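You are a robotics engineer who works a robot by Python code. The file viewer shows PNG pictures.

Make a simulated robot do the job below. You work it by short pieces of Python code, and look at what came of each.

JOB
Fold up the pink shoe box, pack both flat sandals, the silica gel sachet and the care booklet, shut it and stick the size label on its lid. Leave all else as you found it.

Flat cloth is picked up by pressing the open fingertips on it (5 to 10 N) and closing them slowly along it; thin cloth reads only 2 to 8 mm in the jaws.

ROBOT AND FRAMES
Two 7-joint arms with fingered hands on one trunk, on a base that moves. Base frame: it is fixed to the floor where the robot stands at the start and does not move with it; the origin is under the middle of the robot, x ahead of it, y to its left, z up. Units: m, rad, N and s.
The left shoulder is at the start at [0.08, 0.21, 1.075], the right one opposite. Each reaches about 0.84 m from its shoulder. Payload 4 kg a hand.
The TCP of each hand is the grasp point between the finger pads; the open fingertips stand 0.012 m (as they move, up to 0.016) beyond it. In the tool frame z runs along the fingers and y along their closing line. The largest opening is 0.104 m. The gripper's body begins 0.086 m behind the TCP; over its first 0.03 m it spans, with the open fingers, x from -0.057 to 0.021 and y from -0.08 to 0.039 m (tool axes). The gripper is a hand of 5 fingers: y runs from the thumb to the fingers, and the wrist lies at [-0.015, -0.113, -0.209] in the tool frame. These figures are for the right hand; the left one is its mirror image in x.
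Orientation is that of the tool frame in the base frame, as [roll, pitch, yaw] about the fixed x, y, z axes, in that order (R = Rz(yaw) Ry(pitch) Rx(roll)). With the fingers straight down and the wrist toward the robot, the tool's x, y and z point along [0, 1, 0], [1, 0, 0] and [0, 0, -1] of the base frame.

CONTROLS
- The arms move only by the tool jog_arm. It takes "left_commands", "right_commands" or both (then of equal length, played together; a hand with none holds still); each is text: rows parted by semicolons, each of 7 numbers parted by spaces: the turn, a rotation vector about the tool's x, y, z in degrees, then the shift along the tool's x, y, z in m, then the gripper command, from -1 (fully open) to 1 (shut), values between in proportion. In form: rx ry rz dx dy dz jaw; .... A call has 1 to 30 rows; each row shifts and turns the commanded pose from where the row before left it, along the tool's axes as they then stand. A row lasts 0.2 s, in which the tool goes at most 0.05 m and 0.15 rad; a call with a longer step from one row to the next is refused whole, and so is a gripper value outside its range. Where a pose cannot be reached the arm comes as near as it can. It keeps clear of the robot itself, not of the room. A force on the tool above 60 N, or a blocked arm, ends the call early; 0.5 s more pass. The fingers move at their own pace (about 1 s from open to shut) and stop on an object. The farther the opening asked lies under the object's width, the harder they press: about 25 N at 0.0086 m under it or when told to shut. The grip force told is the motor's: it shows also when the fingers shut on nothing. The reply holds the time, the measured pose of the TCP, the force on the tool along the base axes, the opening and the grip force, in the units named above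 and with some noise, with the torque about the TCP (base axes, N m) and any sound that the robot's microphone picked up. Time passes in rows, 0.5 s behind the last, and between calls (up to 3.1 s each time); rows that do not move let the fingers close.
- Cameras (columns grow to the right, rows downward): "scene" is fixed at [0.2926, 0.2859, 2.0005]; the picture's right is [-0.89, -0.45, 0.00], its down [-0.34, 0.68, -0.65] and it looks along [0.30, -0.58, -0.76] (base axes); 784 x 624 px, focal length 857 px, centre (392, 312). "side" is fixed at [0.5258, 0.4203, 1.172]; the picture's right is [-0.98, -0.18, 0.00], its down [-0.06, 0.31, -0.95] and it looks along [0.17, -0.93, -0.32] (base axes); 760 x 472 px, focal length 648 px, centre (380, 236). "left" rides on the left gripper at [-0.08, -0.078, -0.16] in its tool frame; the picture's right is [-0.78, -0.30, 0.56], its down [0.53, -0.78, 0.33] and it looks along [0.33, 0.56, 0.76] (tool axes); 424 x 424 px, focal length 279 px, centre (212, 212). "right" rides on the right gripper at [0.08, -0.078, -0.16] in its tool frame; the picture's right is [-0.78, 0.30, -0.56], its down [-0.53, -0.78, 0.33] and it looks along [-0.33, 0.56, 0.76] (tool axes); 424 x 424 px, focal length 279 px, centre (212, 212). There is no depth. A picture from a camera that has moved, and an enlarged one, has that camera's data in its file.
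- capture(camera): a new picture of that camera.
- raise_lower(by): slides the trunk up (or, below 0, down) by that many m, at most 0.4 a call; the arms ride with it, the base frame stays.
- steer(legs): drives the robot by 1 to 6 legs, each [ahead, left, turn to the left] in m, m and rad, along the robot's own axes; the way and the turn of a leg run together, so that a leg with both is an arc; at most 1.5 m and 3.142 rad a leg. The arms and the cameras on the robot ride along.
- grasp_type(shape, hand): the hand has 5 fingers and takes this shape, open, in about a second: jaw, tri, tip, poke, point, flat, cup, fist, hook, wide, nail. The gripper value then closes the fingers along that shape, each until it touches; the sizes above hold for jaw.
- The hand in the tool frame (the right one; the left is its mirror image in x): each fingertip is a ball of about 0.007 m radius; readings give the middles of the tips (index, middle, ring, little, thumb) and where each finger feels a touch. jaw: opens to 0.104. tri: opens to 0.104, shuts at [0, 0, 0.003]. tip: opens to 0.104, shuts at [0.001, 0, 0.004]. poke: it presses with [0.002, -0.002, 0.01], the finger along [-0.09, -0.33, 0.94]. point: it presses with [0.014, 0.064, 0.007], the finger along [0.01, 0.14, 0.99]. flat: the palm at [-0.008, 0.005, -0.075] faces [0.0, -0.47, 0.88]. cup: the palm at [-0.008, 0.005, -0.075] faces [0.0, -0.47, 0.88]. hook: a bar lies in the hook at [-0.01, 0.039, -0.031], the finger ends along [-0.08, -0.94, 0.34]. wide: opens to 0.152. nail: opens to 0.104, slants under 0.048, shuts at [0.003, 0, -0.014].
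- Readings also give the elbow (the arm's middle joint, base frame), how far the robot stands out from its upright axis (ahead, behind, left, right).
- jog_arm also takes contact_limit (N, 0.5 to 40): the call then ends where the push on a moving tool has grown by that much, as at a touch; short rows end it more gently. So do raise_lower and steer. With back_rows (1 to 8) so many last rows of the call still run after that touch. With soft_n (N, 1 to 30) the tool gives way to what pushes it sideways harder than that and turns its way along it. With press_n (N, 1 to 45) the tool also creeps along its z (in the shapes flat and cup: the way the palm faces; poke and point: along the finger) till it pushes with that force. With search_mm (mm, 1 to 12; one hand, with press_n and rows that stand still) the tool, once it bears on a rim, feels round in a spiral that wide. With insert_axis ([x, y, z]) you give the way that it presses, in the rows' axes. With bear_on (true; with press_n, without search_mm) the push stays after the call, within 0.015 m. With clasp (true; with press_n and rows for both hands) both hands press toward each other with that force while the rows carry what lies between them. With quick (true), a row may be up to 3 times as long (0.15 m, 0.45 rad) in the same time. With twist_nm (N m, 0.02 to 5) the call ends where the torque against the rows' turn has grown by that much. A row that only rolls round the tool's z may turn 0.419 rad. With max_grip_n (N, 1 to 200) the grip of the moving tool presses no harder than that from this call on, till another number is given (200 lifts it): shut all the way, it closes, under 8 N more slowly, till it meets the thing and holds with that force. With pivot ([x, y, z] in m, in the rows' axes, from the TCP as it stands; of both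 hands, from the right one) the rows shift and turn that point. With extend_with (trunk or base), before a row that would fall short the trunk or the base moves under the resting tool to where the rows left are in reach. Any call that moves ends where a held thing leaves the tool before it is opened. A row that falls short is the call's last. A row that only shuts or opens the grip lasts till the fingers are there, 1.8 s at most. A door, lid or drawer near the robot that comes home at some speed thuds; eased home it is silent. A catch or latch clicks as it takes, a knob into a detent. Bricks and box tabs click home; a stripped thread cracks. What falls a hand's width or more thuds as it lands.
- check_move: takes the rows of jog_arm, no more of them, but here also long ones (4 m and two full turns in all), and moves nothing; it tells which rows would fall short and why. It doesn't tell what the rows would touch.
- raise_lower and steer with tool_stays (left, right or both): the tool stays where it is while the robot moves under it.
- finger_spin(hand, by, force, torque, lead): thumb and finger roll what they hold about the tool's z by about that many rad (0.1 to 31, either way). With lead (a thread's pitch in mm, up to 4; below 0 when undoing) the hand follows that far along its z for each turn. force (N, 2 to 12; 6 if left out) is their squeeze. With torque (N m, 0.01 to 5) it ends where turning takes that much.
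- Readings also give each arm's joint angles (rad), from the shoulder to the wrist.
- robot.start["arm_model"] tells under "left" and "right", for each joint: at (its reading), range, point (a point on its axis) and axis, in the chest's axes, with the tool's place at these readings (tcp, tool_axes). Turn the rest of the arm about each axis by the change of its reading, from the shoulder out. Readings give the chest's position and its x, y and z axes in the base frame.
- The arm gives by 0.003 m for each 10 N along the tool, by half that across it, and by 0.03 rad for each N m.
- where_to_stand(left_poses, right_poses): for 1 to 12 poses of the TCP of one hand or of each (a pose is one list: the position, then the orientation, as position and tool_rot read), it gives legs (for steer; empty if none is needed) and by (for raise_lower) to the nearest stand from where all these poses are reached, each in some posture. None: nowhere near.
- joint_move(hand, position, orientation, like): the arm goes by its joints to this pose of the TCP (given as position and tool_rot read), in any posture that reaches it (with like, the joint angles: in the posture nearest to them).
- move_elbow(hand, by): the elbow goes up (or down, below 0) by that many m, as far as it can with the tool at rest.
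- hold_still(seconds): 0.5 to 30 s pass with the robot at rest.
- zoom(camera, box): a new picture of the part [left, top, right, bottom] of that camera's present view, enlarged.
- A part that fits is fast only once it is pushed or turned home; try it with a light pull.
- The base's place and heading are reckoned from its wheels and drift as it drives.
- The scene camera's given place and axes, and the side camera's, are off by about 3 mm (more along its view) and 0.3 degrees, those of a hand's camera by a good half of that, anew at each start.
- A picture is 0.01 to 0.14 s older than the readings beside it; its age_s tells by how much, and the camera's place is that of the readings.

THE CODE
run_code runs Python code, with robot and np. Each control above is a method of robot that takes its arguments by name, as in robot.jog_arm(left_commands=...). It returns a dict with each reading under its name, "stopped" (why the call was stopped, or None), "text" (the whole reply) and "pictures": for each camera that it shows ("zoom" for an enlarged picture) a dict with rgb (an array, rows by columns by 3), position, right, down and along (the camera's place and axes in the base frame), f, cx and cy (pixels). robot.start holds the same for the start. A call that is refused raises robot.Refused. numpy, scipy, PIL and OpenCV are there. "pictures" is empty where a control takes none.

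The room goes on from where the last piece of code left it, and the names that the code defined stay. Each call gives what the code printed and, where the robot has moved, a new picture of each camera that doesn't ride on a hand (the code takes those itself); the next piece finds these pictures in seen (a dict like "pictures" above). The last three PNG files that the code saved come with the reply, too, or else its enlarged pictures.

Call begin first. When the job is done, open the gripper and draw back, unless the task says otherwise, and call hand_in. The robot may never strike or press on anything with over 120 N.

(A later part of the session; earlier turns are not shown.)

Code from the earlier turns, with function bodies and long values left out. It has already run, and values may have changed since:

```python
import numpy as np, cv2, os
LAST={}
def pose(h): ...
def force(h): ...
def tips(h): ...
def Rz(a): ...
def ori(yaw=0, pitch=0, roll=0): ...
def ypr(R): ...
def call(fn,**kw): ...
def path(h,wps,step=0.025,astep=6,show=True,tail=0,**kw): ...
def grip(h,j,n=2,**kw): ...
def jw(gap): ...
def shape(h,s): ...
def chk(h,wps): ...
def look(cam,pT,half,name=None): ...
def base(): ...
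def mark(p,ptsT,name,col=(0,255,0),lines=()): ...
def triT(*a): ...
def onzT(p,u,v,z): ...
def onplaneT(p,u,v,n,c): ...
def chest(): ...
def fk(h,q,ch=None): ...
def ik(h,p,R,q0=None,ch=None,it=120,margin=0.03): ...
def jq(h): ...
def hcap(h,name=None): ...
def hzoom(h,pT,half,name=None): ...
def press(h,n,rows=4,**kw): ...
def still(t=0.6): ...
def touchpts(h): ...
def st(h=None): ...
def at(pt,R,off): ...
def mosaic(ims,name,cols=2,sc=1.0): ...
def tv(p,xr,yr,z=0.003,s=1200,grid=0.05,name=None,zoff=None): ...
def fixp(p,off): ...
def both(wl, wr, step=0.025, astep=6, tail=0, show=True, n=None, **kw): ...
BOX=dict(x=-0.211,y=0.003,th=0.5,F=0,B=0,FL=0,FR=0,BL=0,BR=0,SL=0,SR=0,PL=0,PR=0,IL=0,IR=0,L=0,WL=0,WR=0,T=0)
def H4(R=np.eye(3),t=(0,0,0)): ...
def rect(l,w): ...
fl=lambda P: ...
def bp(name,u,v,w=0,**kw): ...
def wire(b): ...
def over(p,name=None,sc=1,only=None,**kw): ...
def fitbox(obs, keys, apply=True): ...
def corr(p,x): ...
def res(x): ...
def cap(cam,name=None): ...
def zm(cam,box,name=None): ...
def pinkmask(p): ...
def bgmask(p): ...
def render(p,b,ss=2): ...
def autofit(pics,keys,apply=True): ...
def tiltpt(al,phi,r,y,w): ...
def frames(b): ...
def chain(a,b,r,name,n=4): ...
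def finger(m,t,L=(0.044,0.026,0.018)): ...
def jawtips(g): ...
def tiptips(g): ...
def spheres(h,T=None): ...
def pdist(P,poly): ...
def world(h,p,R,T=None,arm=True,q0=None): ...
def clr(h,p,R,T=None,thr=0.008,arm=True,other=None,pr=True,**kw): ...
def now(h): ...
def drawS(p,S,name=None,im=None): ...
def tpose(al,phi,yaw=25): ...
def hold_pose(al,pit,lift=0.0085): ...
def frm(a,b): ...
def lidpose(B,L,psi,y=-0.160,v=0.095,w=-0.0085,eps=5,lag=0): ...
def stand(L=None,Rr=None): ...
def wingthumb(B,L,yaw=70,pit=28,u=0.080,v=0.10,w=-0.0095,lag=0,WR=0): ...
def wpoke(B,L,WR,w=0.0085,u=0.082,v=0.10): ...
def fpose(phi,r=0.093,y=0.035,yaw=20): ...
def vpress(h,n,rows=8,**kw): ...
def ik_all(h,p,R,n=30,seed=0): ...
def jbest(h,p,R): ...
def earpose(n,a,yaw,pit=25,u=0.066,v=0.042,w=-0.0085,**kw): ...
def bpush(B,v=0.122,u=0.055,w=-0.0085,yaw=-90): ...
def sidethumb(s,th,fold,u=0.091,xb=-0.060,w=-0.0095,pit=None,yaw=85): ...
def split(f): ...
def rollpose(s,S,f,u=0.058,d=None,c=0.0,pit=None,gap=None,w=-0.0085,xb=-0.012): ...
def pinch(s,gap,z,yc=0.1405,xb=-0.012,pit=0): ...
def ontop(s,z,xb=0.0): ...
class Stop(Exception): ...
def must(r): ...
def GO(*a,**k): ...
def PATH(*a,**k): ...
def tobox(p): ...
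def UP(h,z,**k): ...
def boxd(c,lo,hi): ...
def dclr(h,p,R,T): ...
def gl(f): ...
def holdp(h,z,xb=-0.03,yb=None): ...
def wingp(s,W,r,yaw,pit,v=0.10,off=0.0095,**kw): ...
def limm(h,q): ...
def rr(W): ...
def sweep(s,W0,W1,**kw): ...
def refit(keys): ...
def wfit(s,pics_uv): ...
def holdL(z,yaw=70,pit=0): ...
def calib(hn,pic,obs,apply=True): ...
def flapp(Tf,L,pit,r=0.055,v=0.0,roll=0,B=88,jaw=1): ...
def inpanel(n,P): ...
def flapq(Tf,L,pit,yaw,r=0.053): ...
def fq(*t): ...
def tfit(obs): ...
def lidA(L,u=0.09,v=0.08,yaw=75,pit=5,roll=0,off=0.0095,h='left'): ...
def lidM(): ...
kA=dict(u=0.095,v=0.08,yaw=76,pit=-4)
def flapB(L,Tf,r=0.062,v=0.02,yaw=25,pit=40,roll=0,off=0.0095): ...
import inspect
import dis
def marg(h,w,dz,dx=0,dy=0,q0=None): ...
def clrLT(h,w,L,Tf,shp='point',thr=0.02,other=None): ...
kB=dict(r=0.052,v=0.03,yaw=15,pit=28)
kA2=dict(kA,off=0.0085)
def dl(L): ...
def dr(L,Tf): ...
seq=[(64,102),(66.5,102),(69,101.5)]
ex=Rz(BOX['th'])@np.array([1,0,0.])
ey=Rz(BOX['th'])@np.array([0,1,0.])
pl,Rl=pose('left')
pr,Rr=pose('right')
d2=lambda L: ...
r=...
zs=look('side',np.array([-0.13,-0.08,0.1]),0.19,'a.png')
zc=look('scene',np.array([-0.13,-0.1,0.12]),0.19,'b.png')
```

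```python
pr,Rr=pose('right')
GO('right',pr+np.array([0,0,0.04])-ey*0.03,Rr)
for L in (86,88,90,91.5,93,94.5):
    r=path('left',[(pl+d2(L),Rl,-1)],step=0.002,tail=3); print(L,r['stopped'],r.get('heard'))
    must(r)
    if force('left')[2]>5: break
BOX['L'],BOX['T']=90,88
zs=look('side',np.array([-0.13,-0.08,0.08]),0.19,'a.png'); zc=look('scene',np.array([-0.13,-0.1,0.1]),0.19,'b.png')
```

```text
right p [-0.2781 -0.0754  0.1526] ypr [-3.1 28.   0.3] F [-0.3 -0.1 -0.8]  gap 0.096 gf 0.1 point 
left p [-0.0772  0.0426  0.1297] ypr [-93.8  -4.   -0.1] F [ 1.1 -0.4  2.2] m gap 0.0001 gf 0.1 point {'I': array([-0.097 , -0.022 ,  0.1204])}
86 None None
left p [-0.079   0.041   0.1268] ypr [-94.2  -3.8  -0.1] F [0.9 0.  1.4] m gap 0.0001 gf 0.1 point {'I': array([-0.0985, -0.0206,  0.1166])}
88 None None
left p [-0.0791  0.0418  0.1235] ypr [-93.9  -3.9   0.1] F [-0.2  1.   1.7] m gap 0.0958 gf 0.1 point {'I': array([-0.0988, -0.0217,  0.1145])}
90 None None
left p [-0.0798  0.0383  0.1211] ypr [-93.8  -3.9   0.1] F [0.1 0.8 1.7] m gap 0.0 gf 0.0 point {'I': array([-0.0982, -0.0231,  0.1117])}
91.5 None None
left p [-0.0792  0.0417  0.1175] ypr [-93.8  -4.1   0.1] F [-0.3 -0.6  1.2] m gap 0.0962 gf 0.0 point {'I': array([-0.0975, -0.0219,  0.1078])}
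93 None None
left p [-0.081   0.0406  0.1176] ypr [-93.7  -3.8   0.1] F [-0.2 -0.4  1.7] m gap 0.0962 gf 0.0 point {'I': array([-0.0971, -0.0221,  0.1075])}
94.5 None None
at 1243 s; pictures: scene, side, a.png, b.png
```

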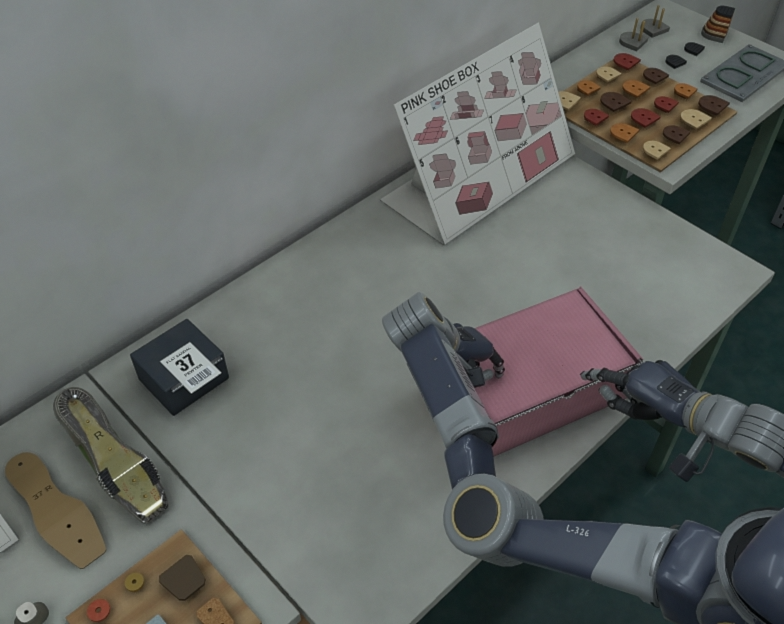

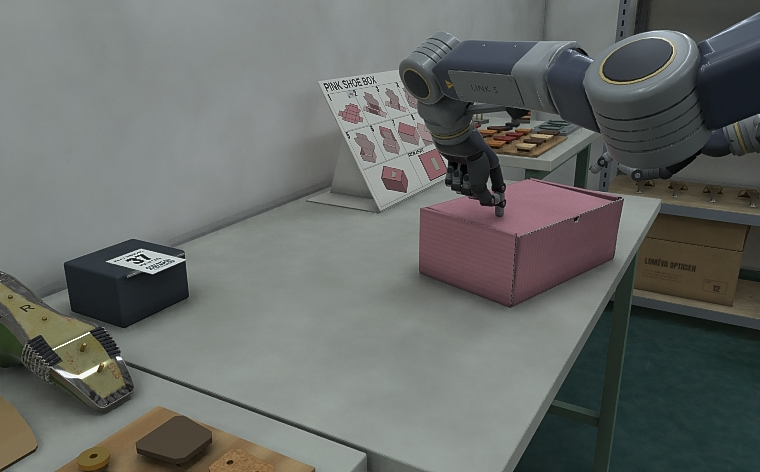

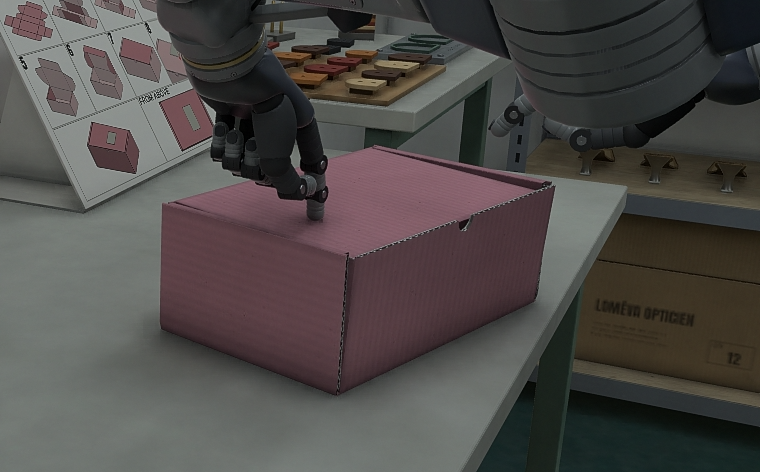

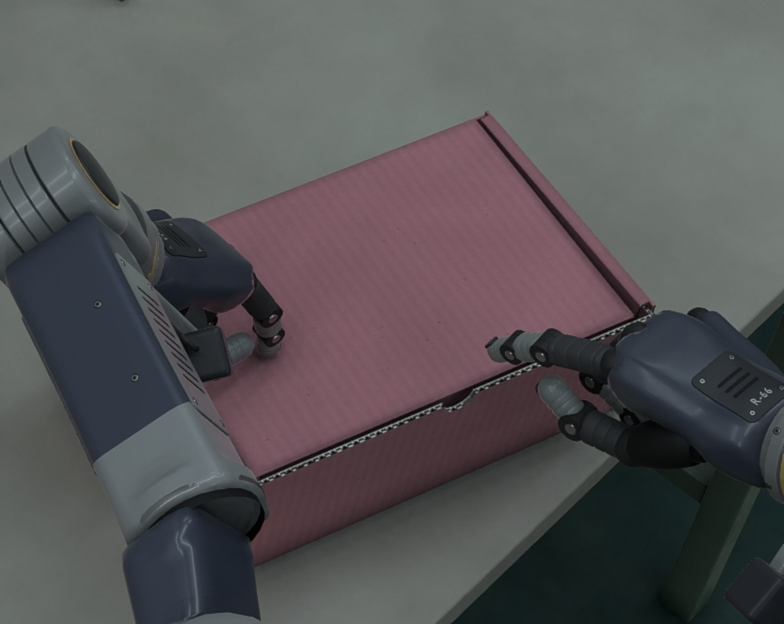

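```python
p,R=pose('left')
GO('left',p+np.array([0,0,0.02]),R,step=0.003,tail=2)
zs=look('side',np.array([-0.13,-0.08,0.08]),0.19,'a.png')
UP('left',0.21)
call('hold_still',seconds=3)
zs=look('side',np.array([-0.13,-0.08,0.08]),0.19,'b.png'); zc=look('scene',np.array([-0.13,-0.1,0.1]),0.19,'c.png')
```

```text
left p [-0.0823  0.041   0.136 ] ypr [-93.8  -3.9   0.1] F [ 0.  -0.1 -0.1] m gap 0.0962 gf 0.1 point 
left p [-0.0797  0.041   0.2112] ypr [-93.8  -3.9   0.1] F [ 0.3 -0.1 -0.2]  gap 0.0962 gf 0.0 point
at 1249 s; pictures: scene, side, a.png, b.png, c.png
```

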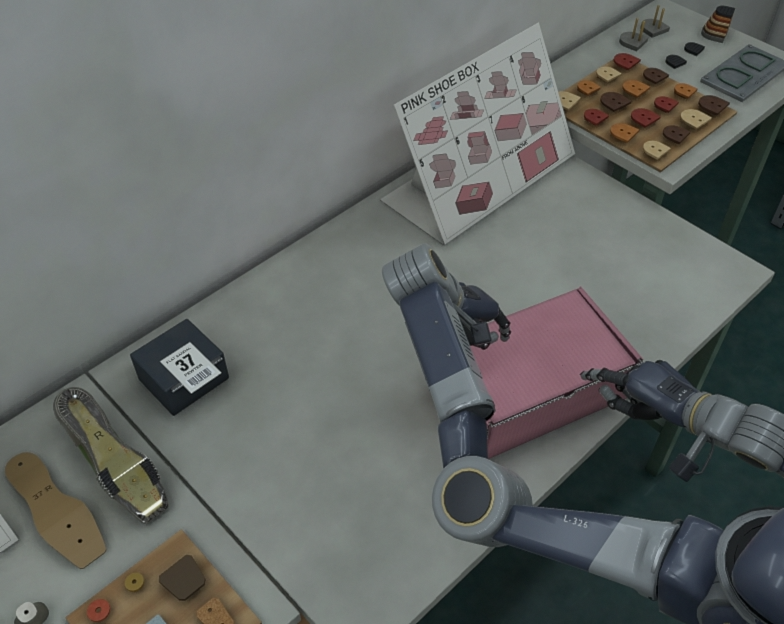

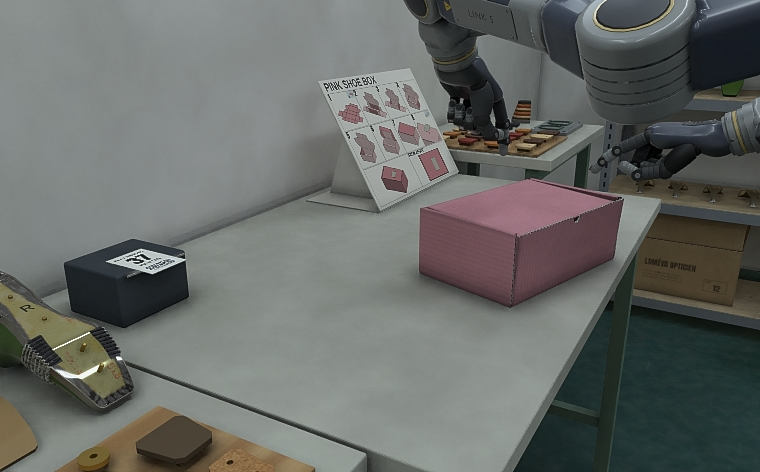

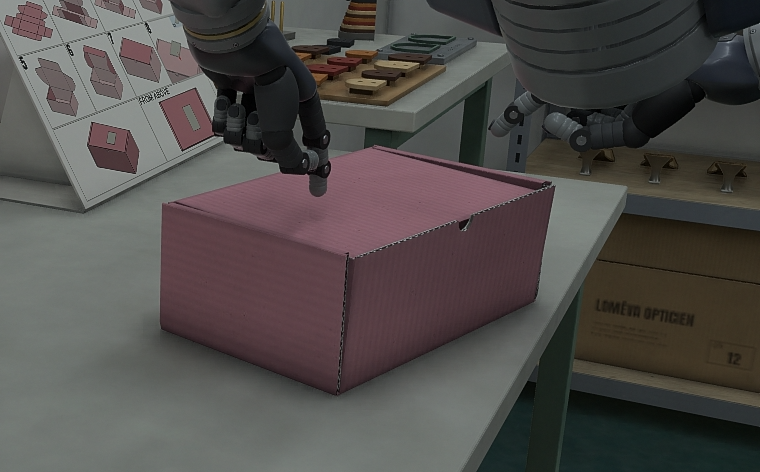

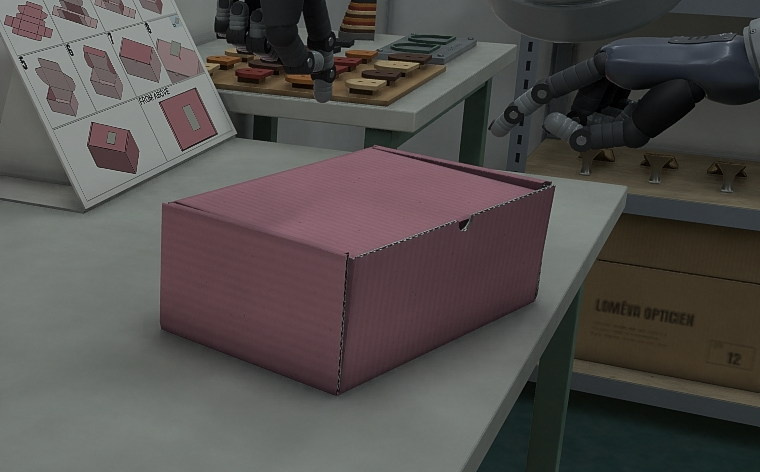

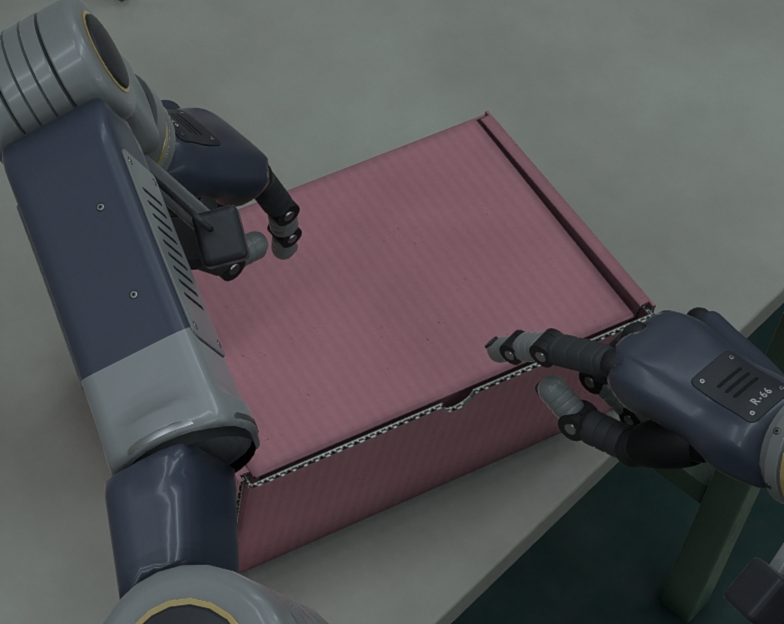

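```python
p,R=pose('right')
wr=[(p+np.array([0,-0.03,0.05]),R),(np.array([-0.26,-0.30,0.24]),ori(10,30,0))]
print(chk('right',wr)['text'][:60])
p,R=pose('left')
wl=[(np.array([-0.10,0.12,0.24]),ori(-60,15,0)),(np.array([-0.10,0.22,0.22]),ori(-20,40,0)),(np.array([-0.08,0.26,0.20]),ori(0,55,0))]
print(chk('left',wl)['text'][:60])
for w in wl: print(marg('left',w,0))
```

```text
every row is in reach
right fingertips at the last pose, as now bent (base frame): [[0.322, -0.74, 1.055], [0.231, -0.748, 1.071], [0.225, -0.762, 1.073], [0.219, -0.773, 1.077], [0.283, -0.729, 1.063]]
every row is in reach
right fingertips at the last pose, as 
every row is in reach
left fingertips at the last pose, as now bent (base frame): [[0.652, -0.296, 1.031], [0.578, -0.244, 1.008], [0.578, -0.229, 1.008], [0.578, -0.216, 1.011], [0.613, -0.285, 1.02]]
every row is in reach
left fingertips at the last pose, as n
(array([ 0.7133,  1.0224, -0.9589,  1.4166,  1.4107, -1.2503, -0.6454]), np.float64(2.667660671843621e-05), 0.7568086106559617)
(array([ 1.1631,  0.386 , -1.0039,  1.8162,  0.9163, -0.7595, -0.5185]), np.float64(2.4477589857884173e-06), 0.704396554123782)
(array([ 1.1986,  0.0933, -1.0148,  1.7279,  0.8646, -0.2365, -0.7656]), np.float64(0.0001338518955911262), 0.6689143442149974)
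at 1249 s; pictures: scene, side
```

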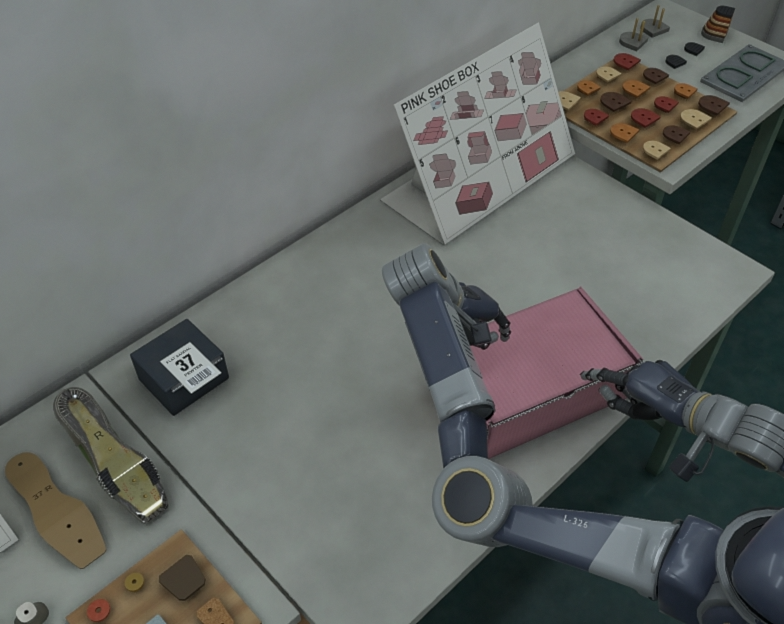

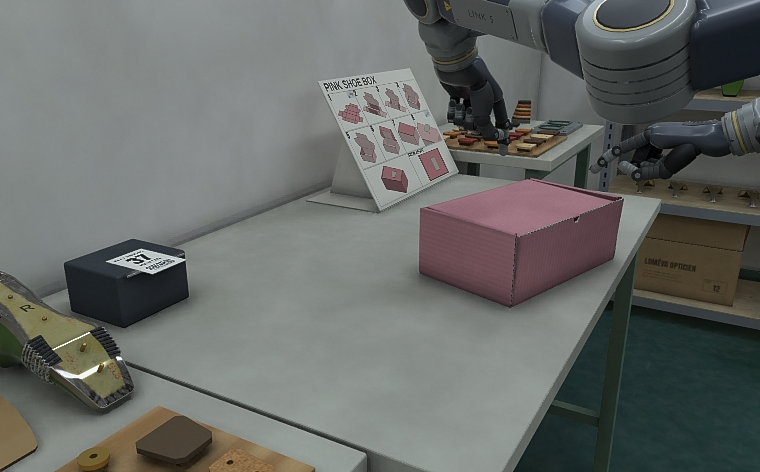

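```python
PATH('right',wr); PATH('left',wl)
BOX['L'],BOX['T']=92.5,86
zs=look('side',np.array([-0.11,-0.1,0.06]),0.19,'a.png'); zc=look('scene',np.array([-0.11,-0.1,0.08]),0.19,'b.png')
autofit([zs,zc],['x','y','th'],apply=True)
ex=Rz(BOX['th'])@np.array([1,0,0.]); ey=Rz(BOX['th'])@np.array([0,1,0.])
over(zs,'a.png',1.4,only=['L','F','B','SL','SR','PL','PR']); over(zc,'b.png',1.4,only=['L','F','B','SL','SR','PL','PR'])
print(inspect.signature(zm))
z=zm('scene',[445,85,585,197],'c.png')
```

```text
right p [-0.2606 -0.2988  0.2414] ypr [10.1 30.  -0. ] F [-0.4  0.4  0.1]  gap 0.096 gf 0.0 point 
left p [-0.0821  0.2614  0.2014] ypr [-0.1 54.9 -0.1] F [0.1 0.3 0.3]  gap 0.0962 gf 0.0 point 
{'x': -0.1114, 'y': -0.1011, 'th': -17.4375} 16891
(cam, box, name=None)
at 1257 s; pictures: scene, side, a.png, b.png, c.png
```

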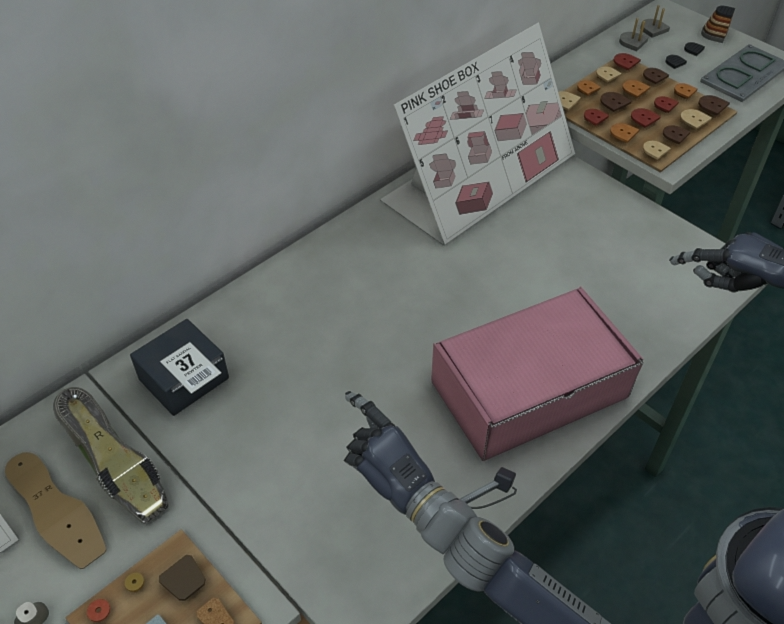

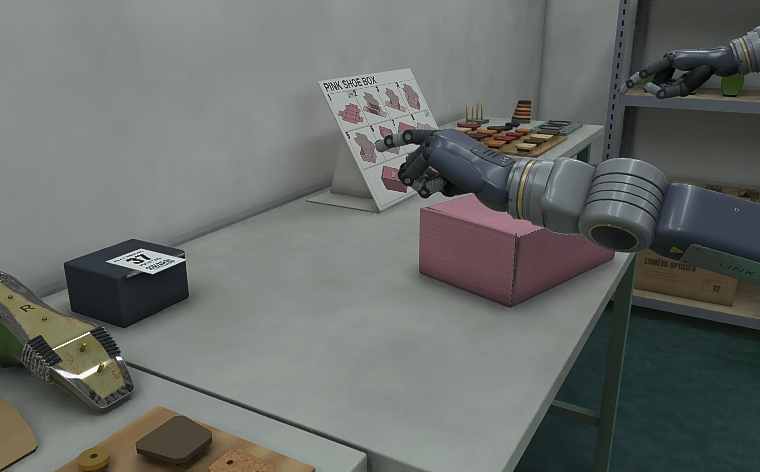

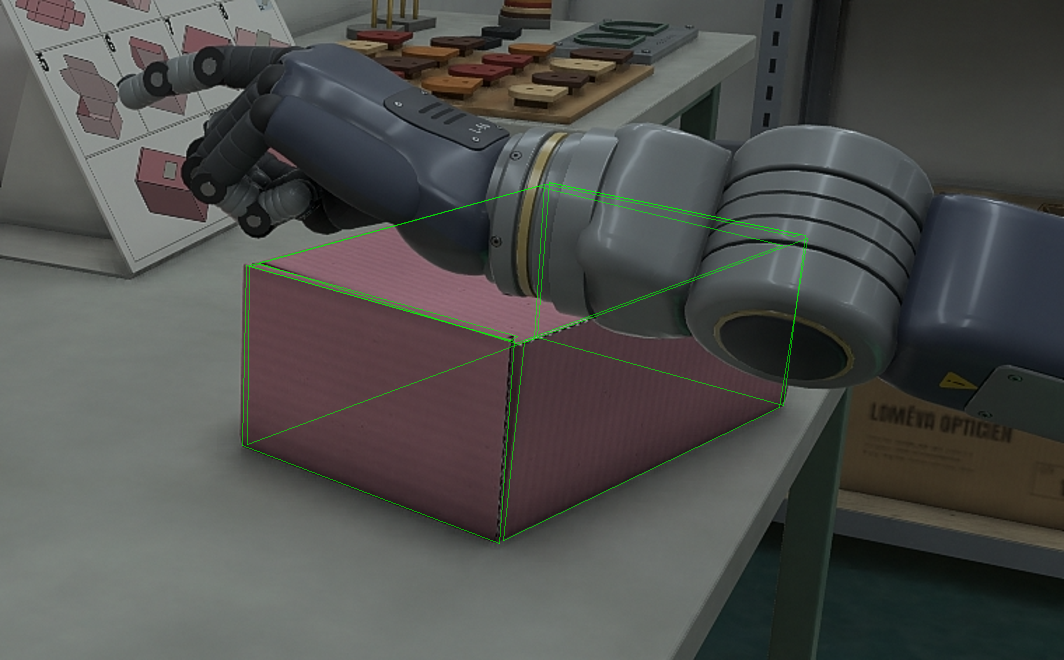

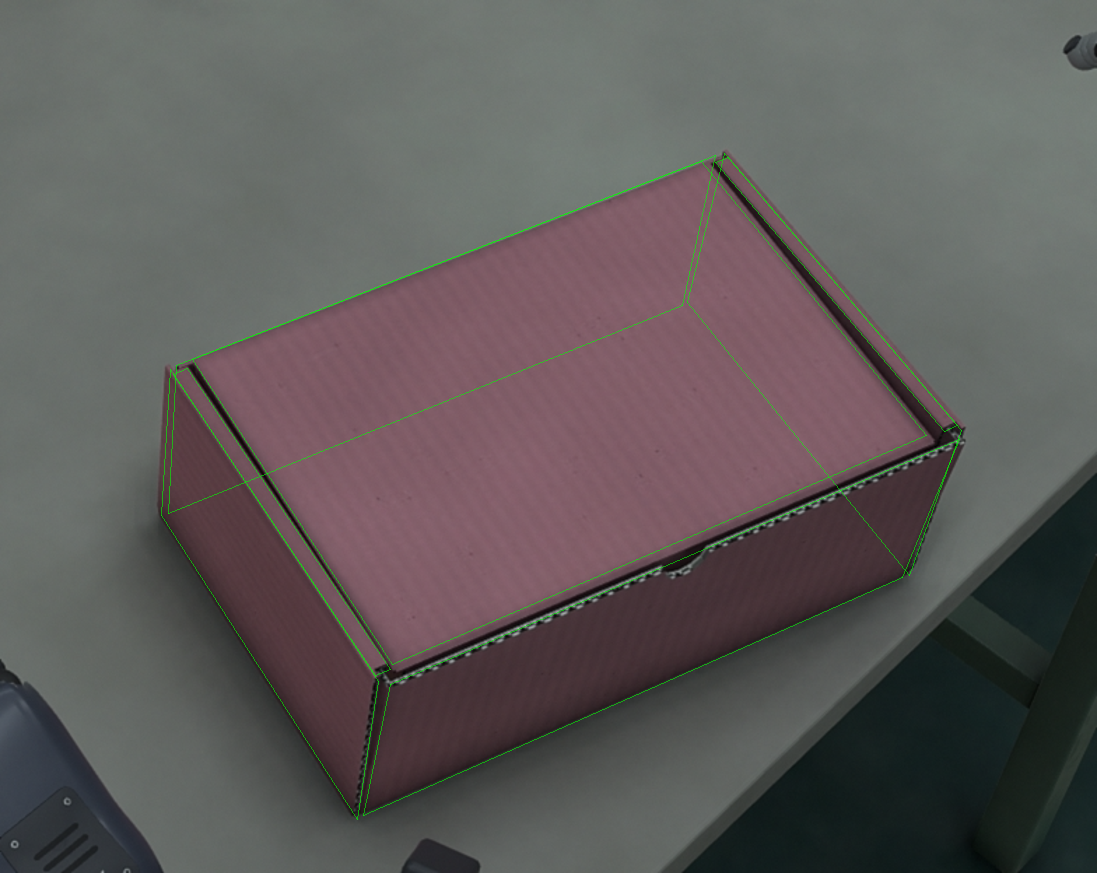

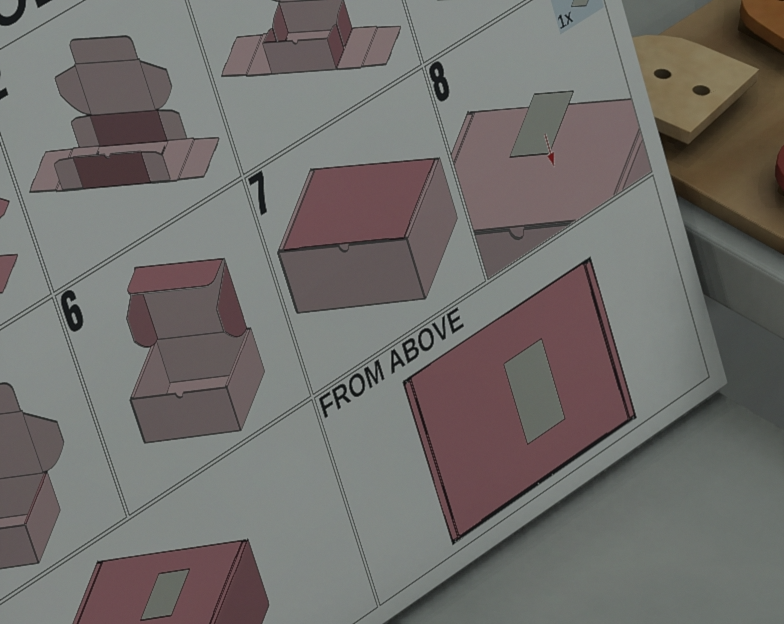

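```python
def tooltips(h):
    p,R=pose(h); return np.round((tips(h)-p)@R,4)
ims=[]
for s in ('tri','tip'):
    shape('left',s)
    for g in (0.02,0.0):
        grip('left',jw(g)) if False else None
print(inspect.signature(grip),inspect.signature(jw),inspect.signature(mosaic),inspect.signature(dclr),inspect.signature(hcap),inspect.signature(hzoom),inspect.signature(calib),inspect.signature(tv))
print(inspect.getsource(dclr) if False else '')
dis.dis(grip)
dis.dis(jw)
z=look('side',np.array([0.27,0.318,0.07]),0.07,'a.png')
z=look('scene',np.array([0.27,0.318,0.07]),0.09,'b.png')
```

```text
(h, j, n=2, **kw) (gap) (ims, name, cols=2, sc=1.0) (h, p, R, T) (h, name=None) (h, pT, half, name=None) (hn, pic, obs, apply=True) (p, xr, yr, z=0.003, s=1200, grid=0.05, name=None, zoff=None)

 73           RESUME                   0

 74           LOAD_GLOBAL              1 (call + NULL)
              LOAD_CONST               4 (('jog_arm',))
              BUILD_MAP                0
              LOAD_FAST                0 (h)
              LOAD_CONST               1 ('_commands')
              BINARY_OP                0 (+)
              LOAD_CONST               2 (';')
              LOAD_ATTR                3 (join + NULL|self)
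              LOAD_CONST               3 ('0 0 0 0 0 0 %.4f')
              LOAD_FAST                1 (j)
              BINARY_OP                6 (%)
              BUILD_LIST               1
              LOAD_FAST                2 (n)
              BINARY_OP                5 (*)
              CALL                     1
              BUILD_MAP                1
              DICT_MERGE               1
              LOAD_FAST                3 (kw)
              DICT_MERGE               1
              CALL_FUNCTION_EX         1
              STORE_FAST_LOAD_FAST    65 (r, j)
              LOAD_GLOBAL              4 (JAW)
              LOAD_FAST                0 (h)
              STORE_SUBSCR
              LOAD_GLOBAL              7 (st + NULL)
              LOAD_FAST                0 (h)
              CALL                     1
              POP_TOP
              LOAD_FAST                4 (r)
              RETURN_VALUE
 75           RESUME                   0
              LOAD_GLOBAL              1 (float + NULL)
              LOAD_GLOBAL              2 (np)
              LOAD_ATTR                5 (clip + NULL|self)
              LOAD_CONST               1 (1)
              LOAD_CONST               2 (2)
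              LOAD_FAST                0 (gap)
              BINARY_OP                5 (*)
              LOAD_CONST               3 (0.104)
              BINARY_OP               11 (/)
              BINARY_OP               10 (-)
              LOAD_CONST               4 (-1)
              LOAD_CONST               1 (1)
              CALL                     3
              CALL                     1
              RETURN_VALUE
at 1260 s; pictures: scene, side, a.png, b.png
```

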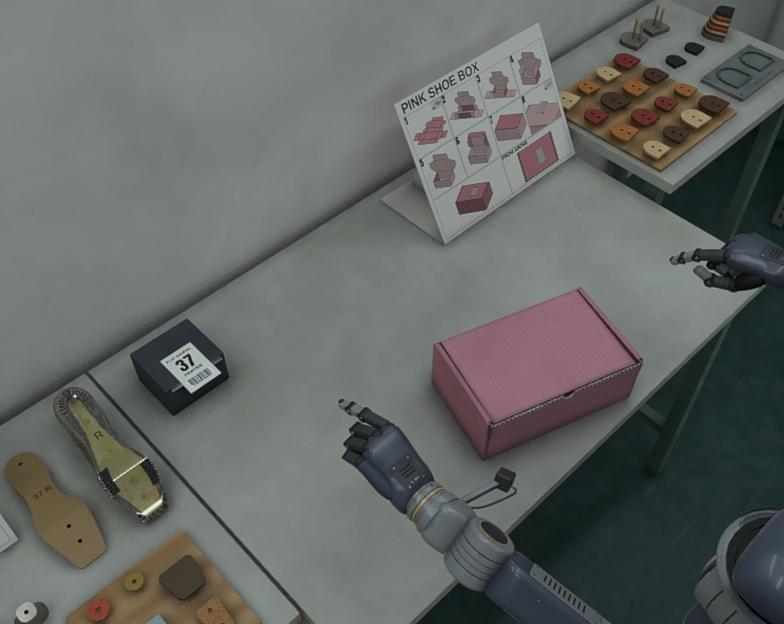

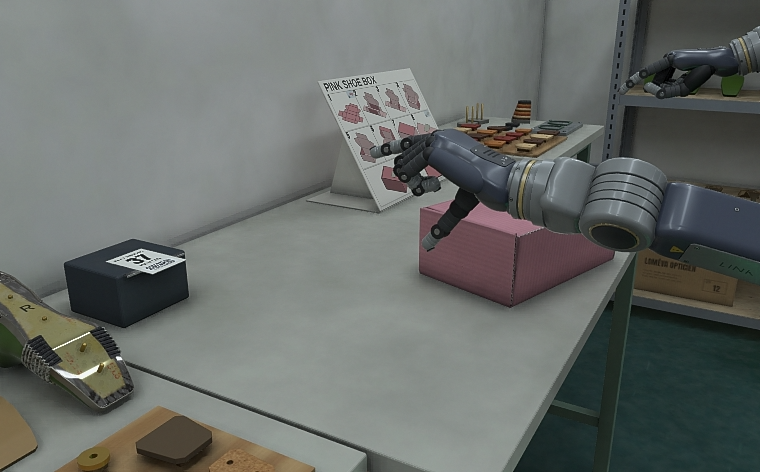

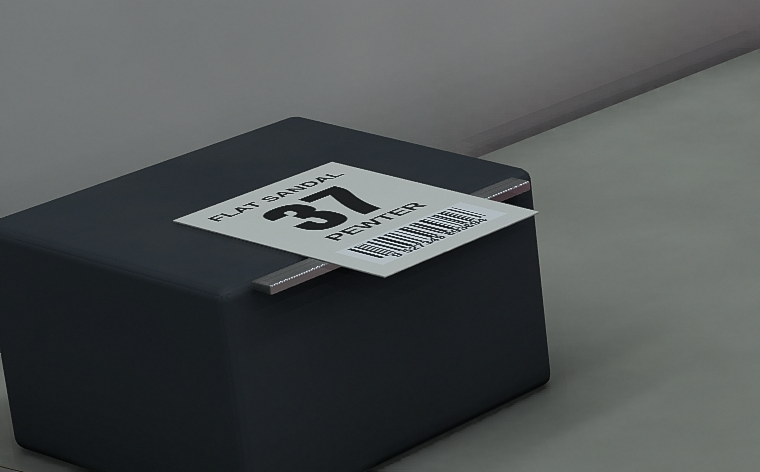

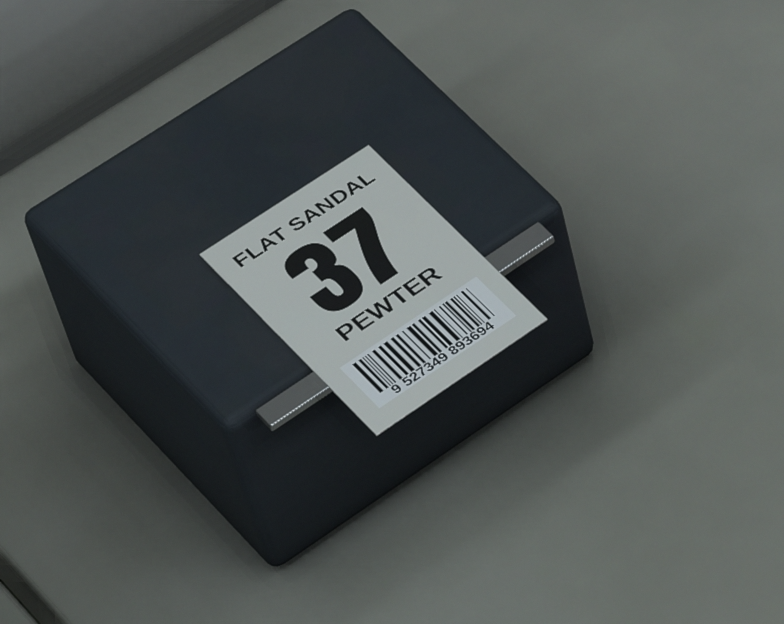

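```python
ims=[]
for s in ('tip','tri'):
    if s!='tip': shape('left',s)
    for g in (0.02,0.0):
        grip('left',jw(g),n=3,max_grip_n=8)
        print(s,g,tooltips('left').tolist())
        p,R=pose('left')
        z=look('side',p+np.array([-0.03,0,0.01]),0.07)
        ims.append(z['rgb'])
mosaic(ims,'a.png',cols=2)
```

```text
left p [-0.0822  0.2611  0.2014] ypr [-0.1 54.8 -0.1] F [0.2 0.1 0.2] m gap 0.0186 gf 0.0 tip 
tip 0.02 [[0.0001, 0.0175, 0.0044], [0.0085, -0.0039, -0.0489], [0.0253, -0.007, -0.056], [0.0354, -0.0082, -0.0621], [0.0002, -0.0186, 0.0025]]
left p [-0.0822  0.2611  0.2014] ypr [-0.1 54.8 -0.1] F [-0.1  0.1 -0.3] m gap 0.0 gf 8.4 tip 
tip 0.0 [[-0.0021, 0.0029, 0.0041], [0.0093, -0.0039, -0.0526], [0.0248, -0.0068, -0.0599], [0.036, -0.0068, -0.0656], [-0.0001, -0.0076, 0.0032]]
left p [-0.0822  0.2611  0.2014] ypr [-0.1 54.8 -0.1] F [-0.1 -0.   0.1] m gap 0.0189 gf 0.0 tri 
tri 0.02 [[-0.009, 0.0176, 0.004], [0.0093, 0.0171, 0.0036], [0.0255, -0.0072, -0.055], [0.0355, -0.0083, -0.0624], [-0.0002, -0.0187, 0.0029]]
left p [-0.0822  0.2611  0.2014] ypr [-0.1 54.8 -0.1] F [-0.  -0.1  0.1] m gap 0.0001 gf 8.2 tri 
tri 0.0 [[-0.0086, 0.0057, 0.0045], [0.0076, 0.0046, 0.0033], [0.0258, -0.0072, -0.0601], [0.0356, -0.0086, -0.0658], [-0.001, -0.0034, 0.0029]]
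at 1272 s; pictures: scene, side, a.png
```

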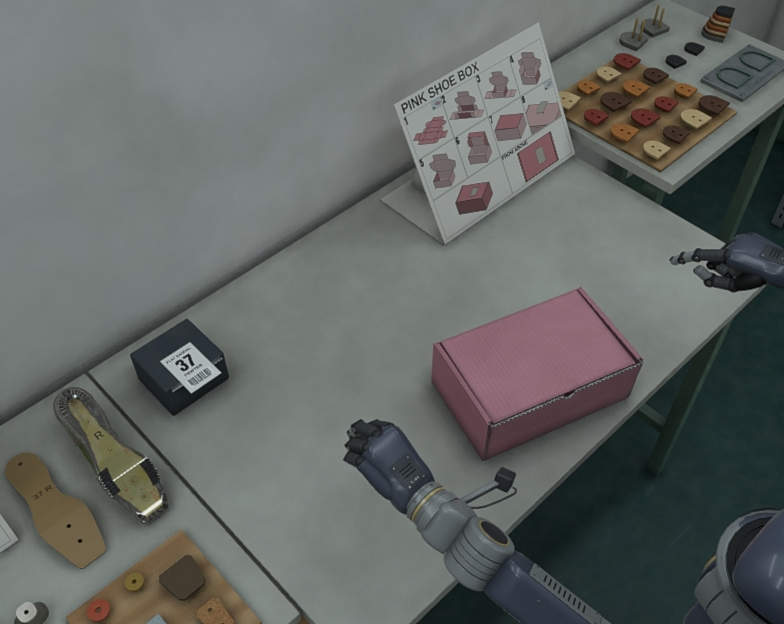

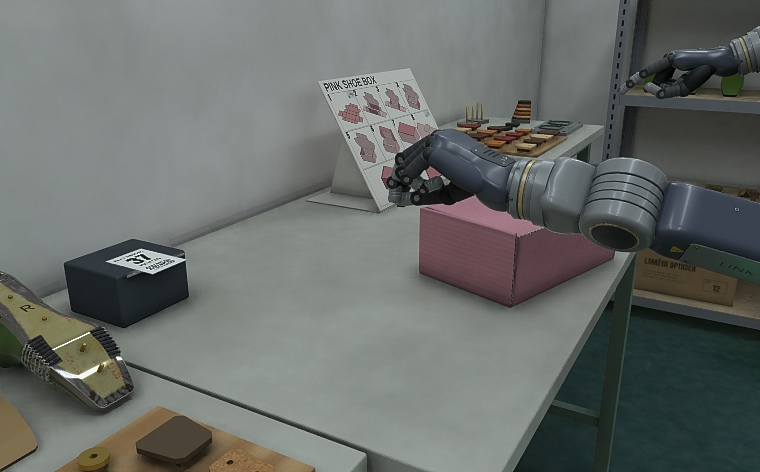

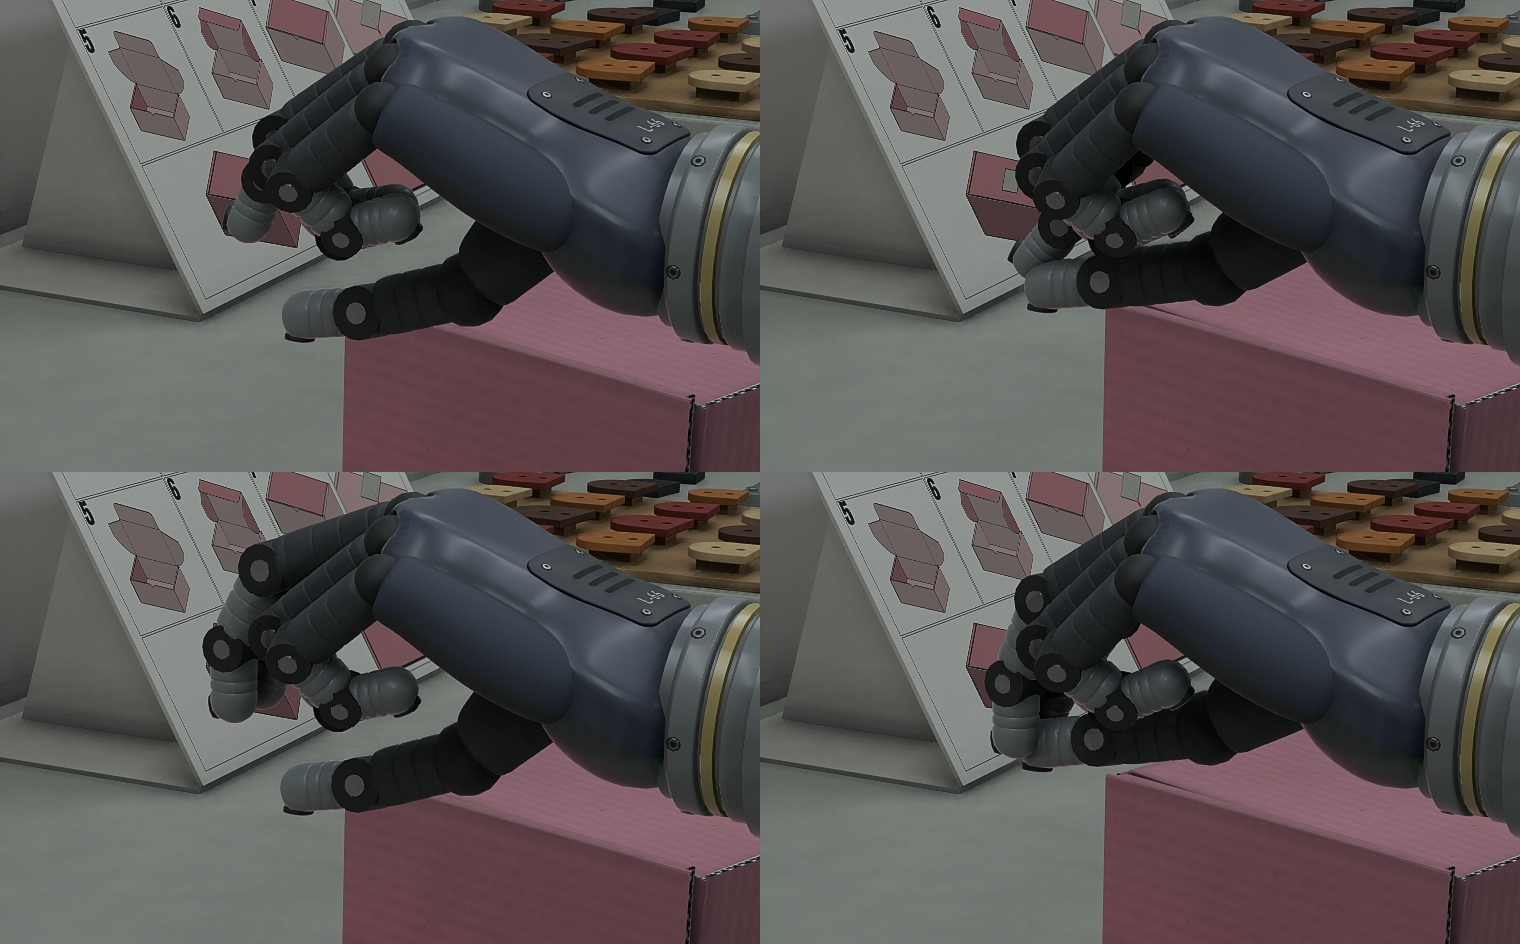

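```python
grip('left',jw(0.024),n=2)
c0,Rc0=chest(); print(base(),c0)
LP=np.array([0.245,0.318,0.0757+0.0018]); RL=ori(0,60,0)
for dx in (0.09,0.11):
  for dy in (0.0,0.08):
    for dz in (0,-0.06,-0.12):
        ch=(c0+np.array([dx,dy,dz]),Rc0)
        q,e=ik('left',LP,RL,ch=ch)
        P,Rt,pts,axs=fk('left',q,ch)
        print(dx,dy,dz,round(e,4),round(limm('left',q),2),np.round(q,2),'elbow',np.round(pts[3],3),'wrist',np.round(pts[5],3))
print(LAST['stands out'])
print(dclr('left',LP,RL,tooltips('left')))
```

```text
left p [-0.0822  0.2611  0.2014] ypr [-0.1 54.8 -0.1] F [-0.   0.2  0.1] m gap 0.0226 gf 0.1 tri 
(array([-0.6747, -0.0098]), np.float64(-0.2629000965973709), 1.2273) [-0.6696 -0.0143  0.4413]
0.09 0.0 0 0.036 0.03 [ 0.27  0.98 -1.32  0.06  1.    0.66  0.23] elbow [-0.272  0.29   0.274] wrist [-0.019  0.32   0.116]
0.09 0.0 -0.06 0.008 0.03 [ 0.28  1.04 -1.26  0.06  0.89  0.64  0.29] elbow [-0.263  0.294  0.23 ] wrist [0.001 0.33  0.09 ]
0.09 0.0 -0.12 0.0 0.37 [ 0.45  1.05 -1.14  0.4   0.84  0.45  0.13] elbow [-0.282  0.332  0.168] wrist [0.007 0.333 0.084]
0.09 0.08 0 0.0265 0.03 [ 0.13  0.95 -1.03  0.06  0.92  0.66  0.06] elbow [-0.269  0.331  0.264] wrist [-0.012  0.329  0.108]
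0.09 0.08 -0.06 0.0001 0.11 [ 0.16  0.99 -0.89  0.14  0.77  0.61  0.05] elbow [-0.265  0.339  0.212] wrist [0.007 0.333 0.084]
0.09 0.08 -0.12 0.0 0.5 [ 0.27  0.9  -0.61  0.54  0.61  0.33 -0.13] elbow [-0.29   0.355  0.127] wrist [0.007 0.333 0.084]
0.11 0.0 0 0.0218 0.03 [ 0.29  0.96 -1.38  0.06  1.04  0.71  0.24] elbow [-0.257  0.293  0.27 ] wrist [-0.008  0.325  0.104]
0.11 0.0 -0.06 0.0 0.21 [ 0.39  0.99 -1.28  0.25  0.93  0.62  0.19] elbow [-0.262  0.318  0.217] wrist [0.007 0.333 0.084]
0.11 0.0 -0.12 0.0 0.56 [ 0.55  0.97 -1.11  0.59  0.86  0.39  0.01] elbow [-0.286  0.347  0.15 ] wrist [0.007 0.333 0.084]
0.11 0.08 0 0.012 0.03 [ 0.13  0.93 -1.07  0.06  0.95  0.71  0.07] elbow [-0.254  0.333  0.259] wrist [-0.001  0.331  0.095]
0.11 0.08 -0.06 0.0 0.38 [ 0.29  0.88 -0.87  0.42  0.8   0.52 -0.11] elbow [-0.275  0.362  0.184] wrist [0.007 0.333 0.084]
0.11 0.08 -0.12 0.0001 0.67 [ 0.31  0.81 -0.57  0.7   0.61  0.26 -0.21] elbow [-0.292  0.357  0.106] wrist [0.007 0.333 0.084]
[0.62, 0.27, 0.335, 0.4]
((10, 'I3'), (9, 'I3'), (32, 'wrist'), np.float64(0.1056))
at 1273 s; pictures: scene, side
```

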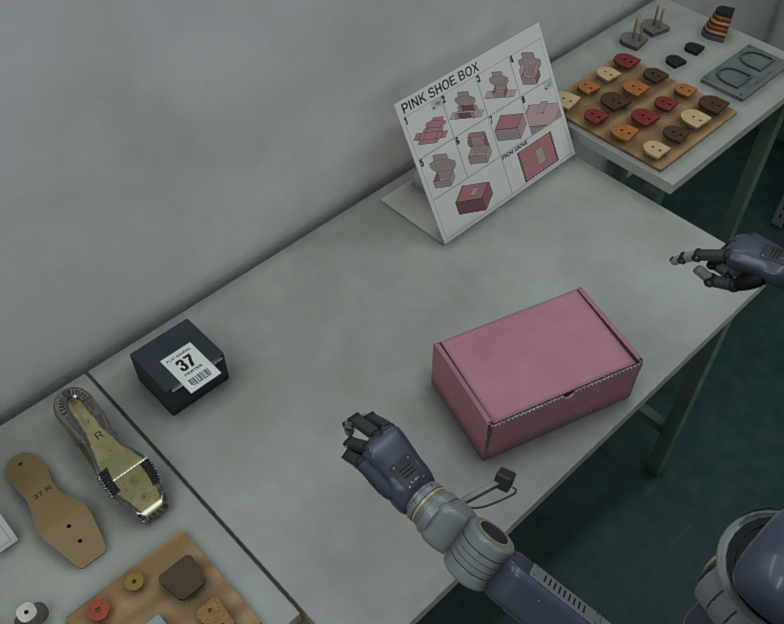

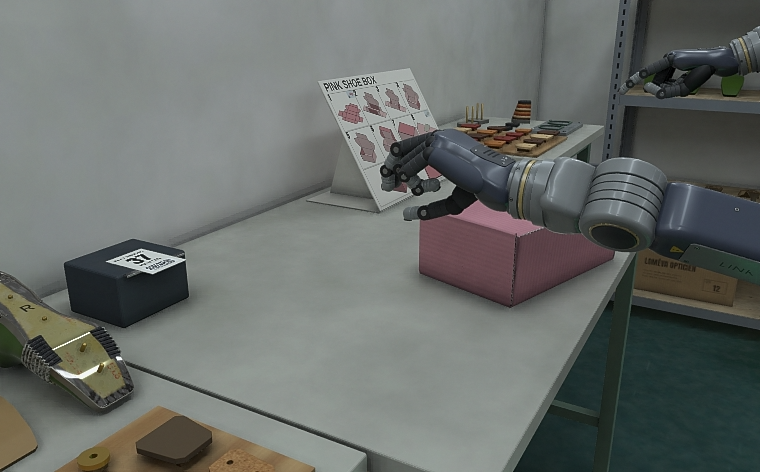

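```python
for h in ('left','right'):
    P,Rt,pts,axs=fk(h,jq(h)); print(h,'elbow',np.round(pts[3],3),'wrist',np.round(pts[5],3))
p,R=pose('right'); GO('right',p+np.array([-0.02,-0.04,0.10]),R)
p,R=pose('left'); GO('left',np.array([0.02,0.278,0.25]),ori(0,60,0))
for h in ('left','right'):
    P,Rt,pts,axs=fk(h,jq(h)); print(h,'elbow',np.round(pts[3],3),'wrist',np.round(pts[5],3))
```

```text
left elbow [-0.604  0.229  0.146] wrist [-0.318  0.277  0.228]
right elbow [-0.602 -0.205  0.144] wrist [-0.458 -0.348  0.365]
right p [-0.2794 -0.3395  0.3389] ypr [10. 30.  0.] F [-0.   0.1  0.3]  gap 0.096 gf 0.1 point 
left p [0.0208 0.2806 0.2512] ypr [ 0.2 60.  -0.2] F [ 0.8 -0.4 -0.7]  gap 0.0228 gf 0.1 tri 
left elbow [-0.508  0.292  0.172] wrist [-0.22   0.295  0.257]
right elbow [-0.502 -0.309  0.177] wrist [-0.479 -0.389  0.466]
at 1276 s; pictures: scene, side
```

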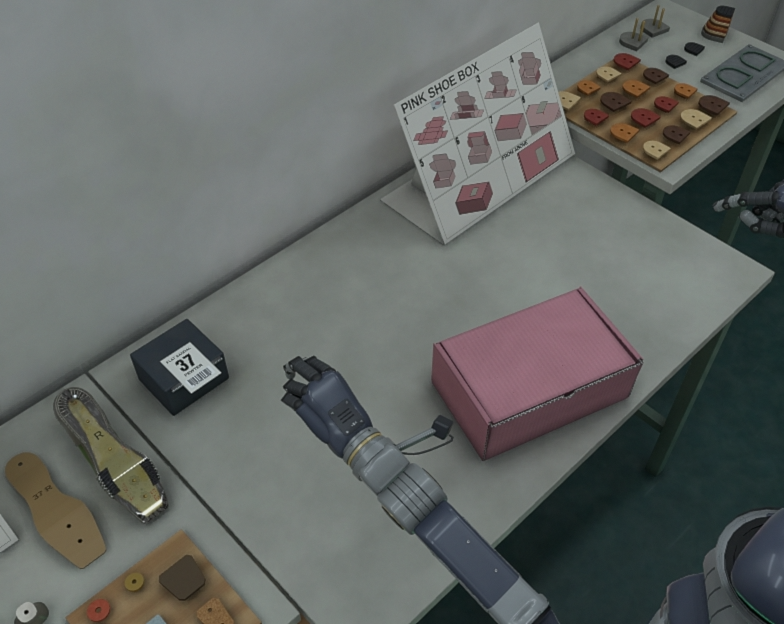

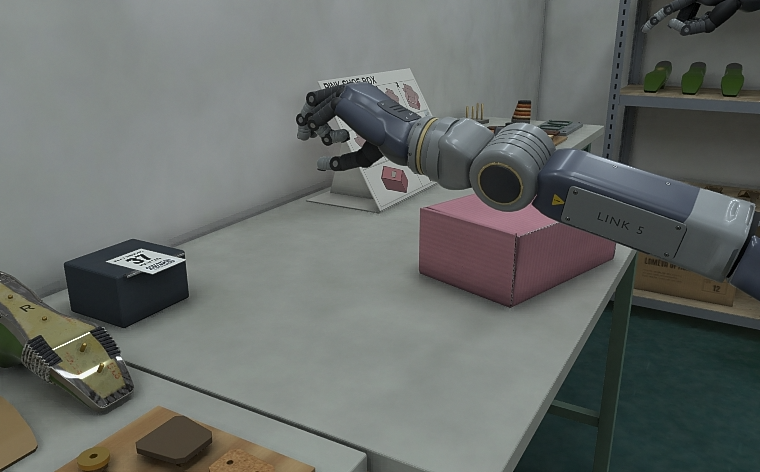

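```python
r=must(call('steer',legs=[[0.108,0.04,0]]))
r=must(call('raise_lower',by=-0.085)); st(); print(base())
P,Rt,pts,axs=fk('left',jq('left')); print('elbow',np.round(pts[3],3),'wrist',np.round(pts[5],3))
w=[(LP+np.array([-0.07,0,0.04]),RL)]
print(chk('left',w)['text'][:50])
PATH('left',w)
P,Rt,pts,axs=fk('left',jq('left')); print('elbow',np.round(pts[3],3),'wrist',np.round(pts[5],3))
hc=hcap('left','a.png')
```

```text
left p [0.126  0.3201 0.1657] ypr [ 0.2 60.  -0.1] F [ 0.3  0.  -0.4]  gap 0.0228 gf 0.1 tri 
right p [-0.1703 -0.2988  0.2546] ypr [10.4 29.9 -0.2] F [-0.   0.1  0.3]  gap 0.096 gf 0.1 point 
(array([-0.5646,  0.029 ]), np.float64(-0.37749165562353565), 1.1418)
elbow [-0.403  0.332  0.086] wrist [-0.114  0.336  0.172]
every row is in reach
left fingertips at the last pose, as now bent (base frame): [[0.894, -0.314, 0.913], [0.899, -0.298, 0.913], [0.845, -0.261, 0.92], [0.843, -0.248, 0.922], [0.878, -0.299, 0.88]]
every row is in reach
left fingertips at the last 
left p [0.1749 0.319  0.1182] ypr [ 0.3 60.1 -0.2] F [0.1 0.  1.2]  gap 0.0228 gf 0.0 tri 
elbow [-0.365  0.352  0.108] wrist [-0.065  0.336  0.123]
at 1280 s; pictures: scene, side, a.png
```

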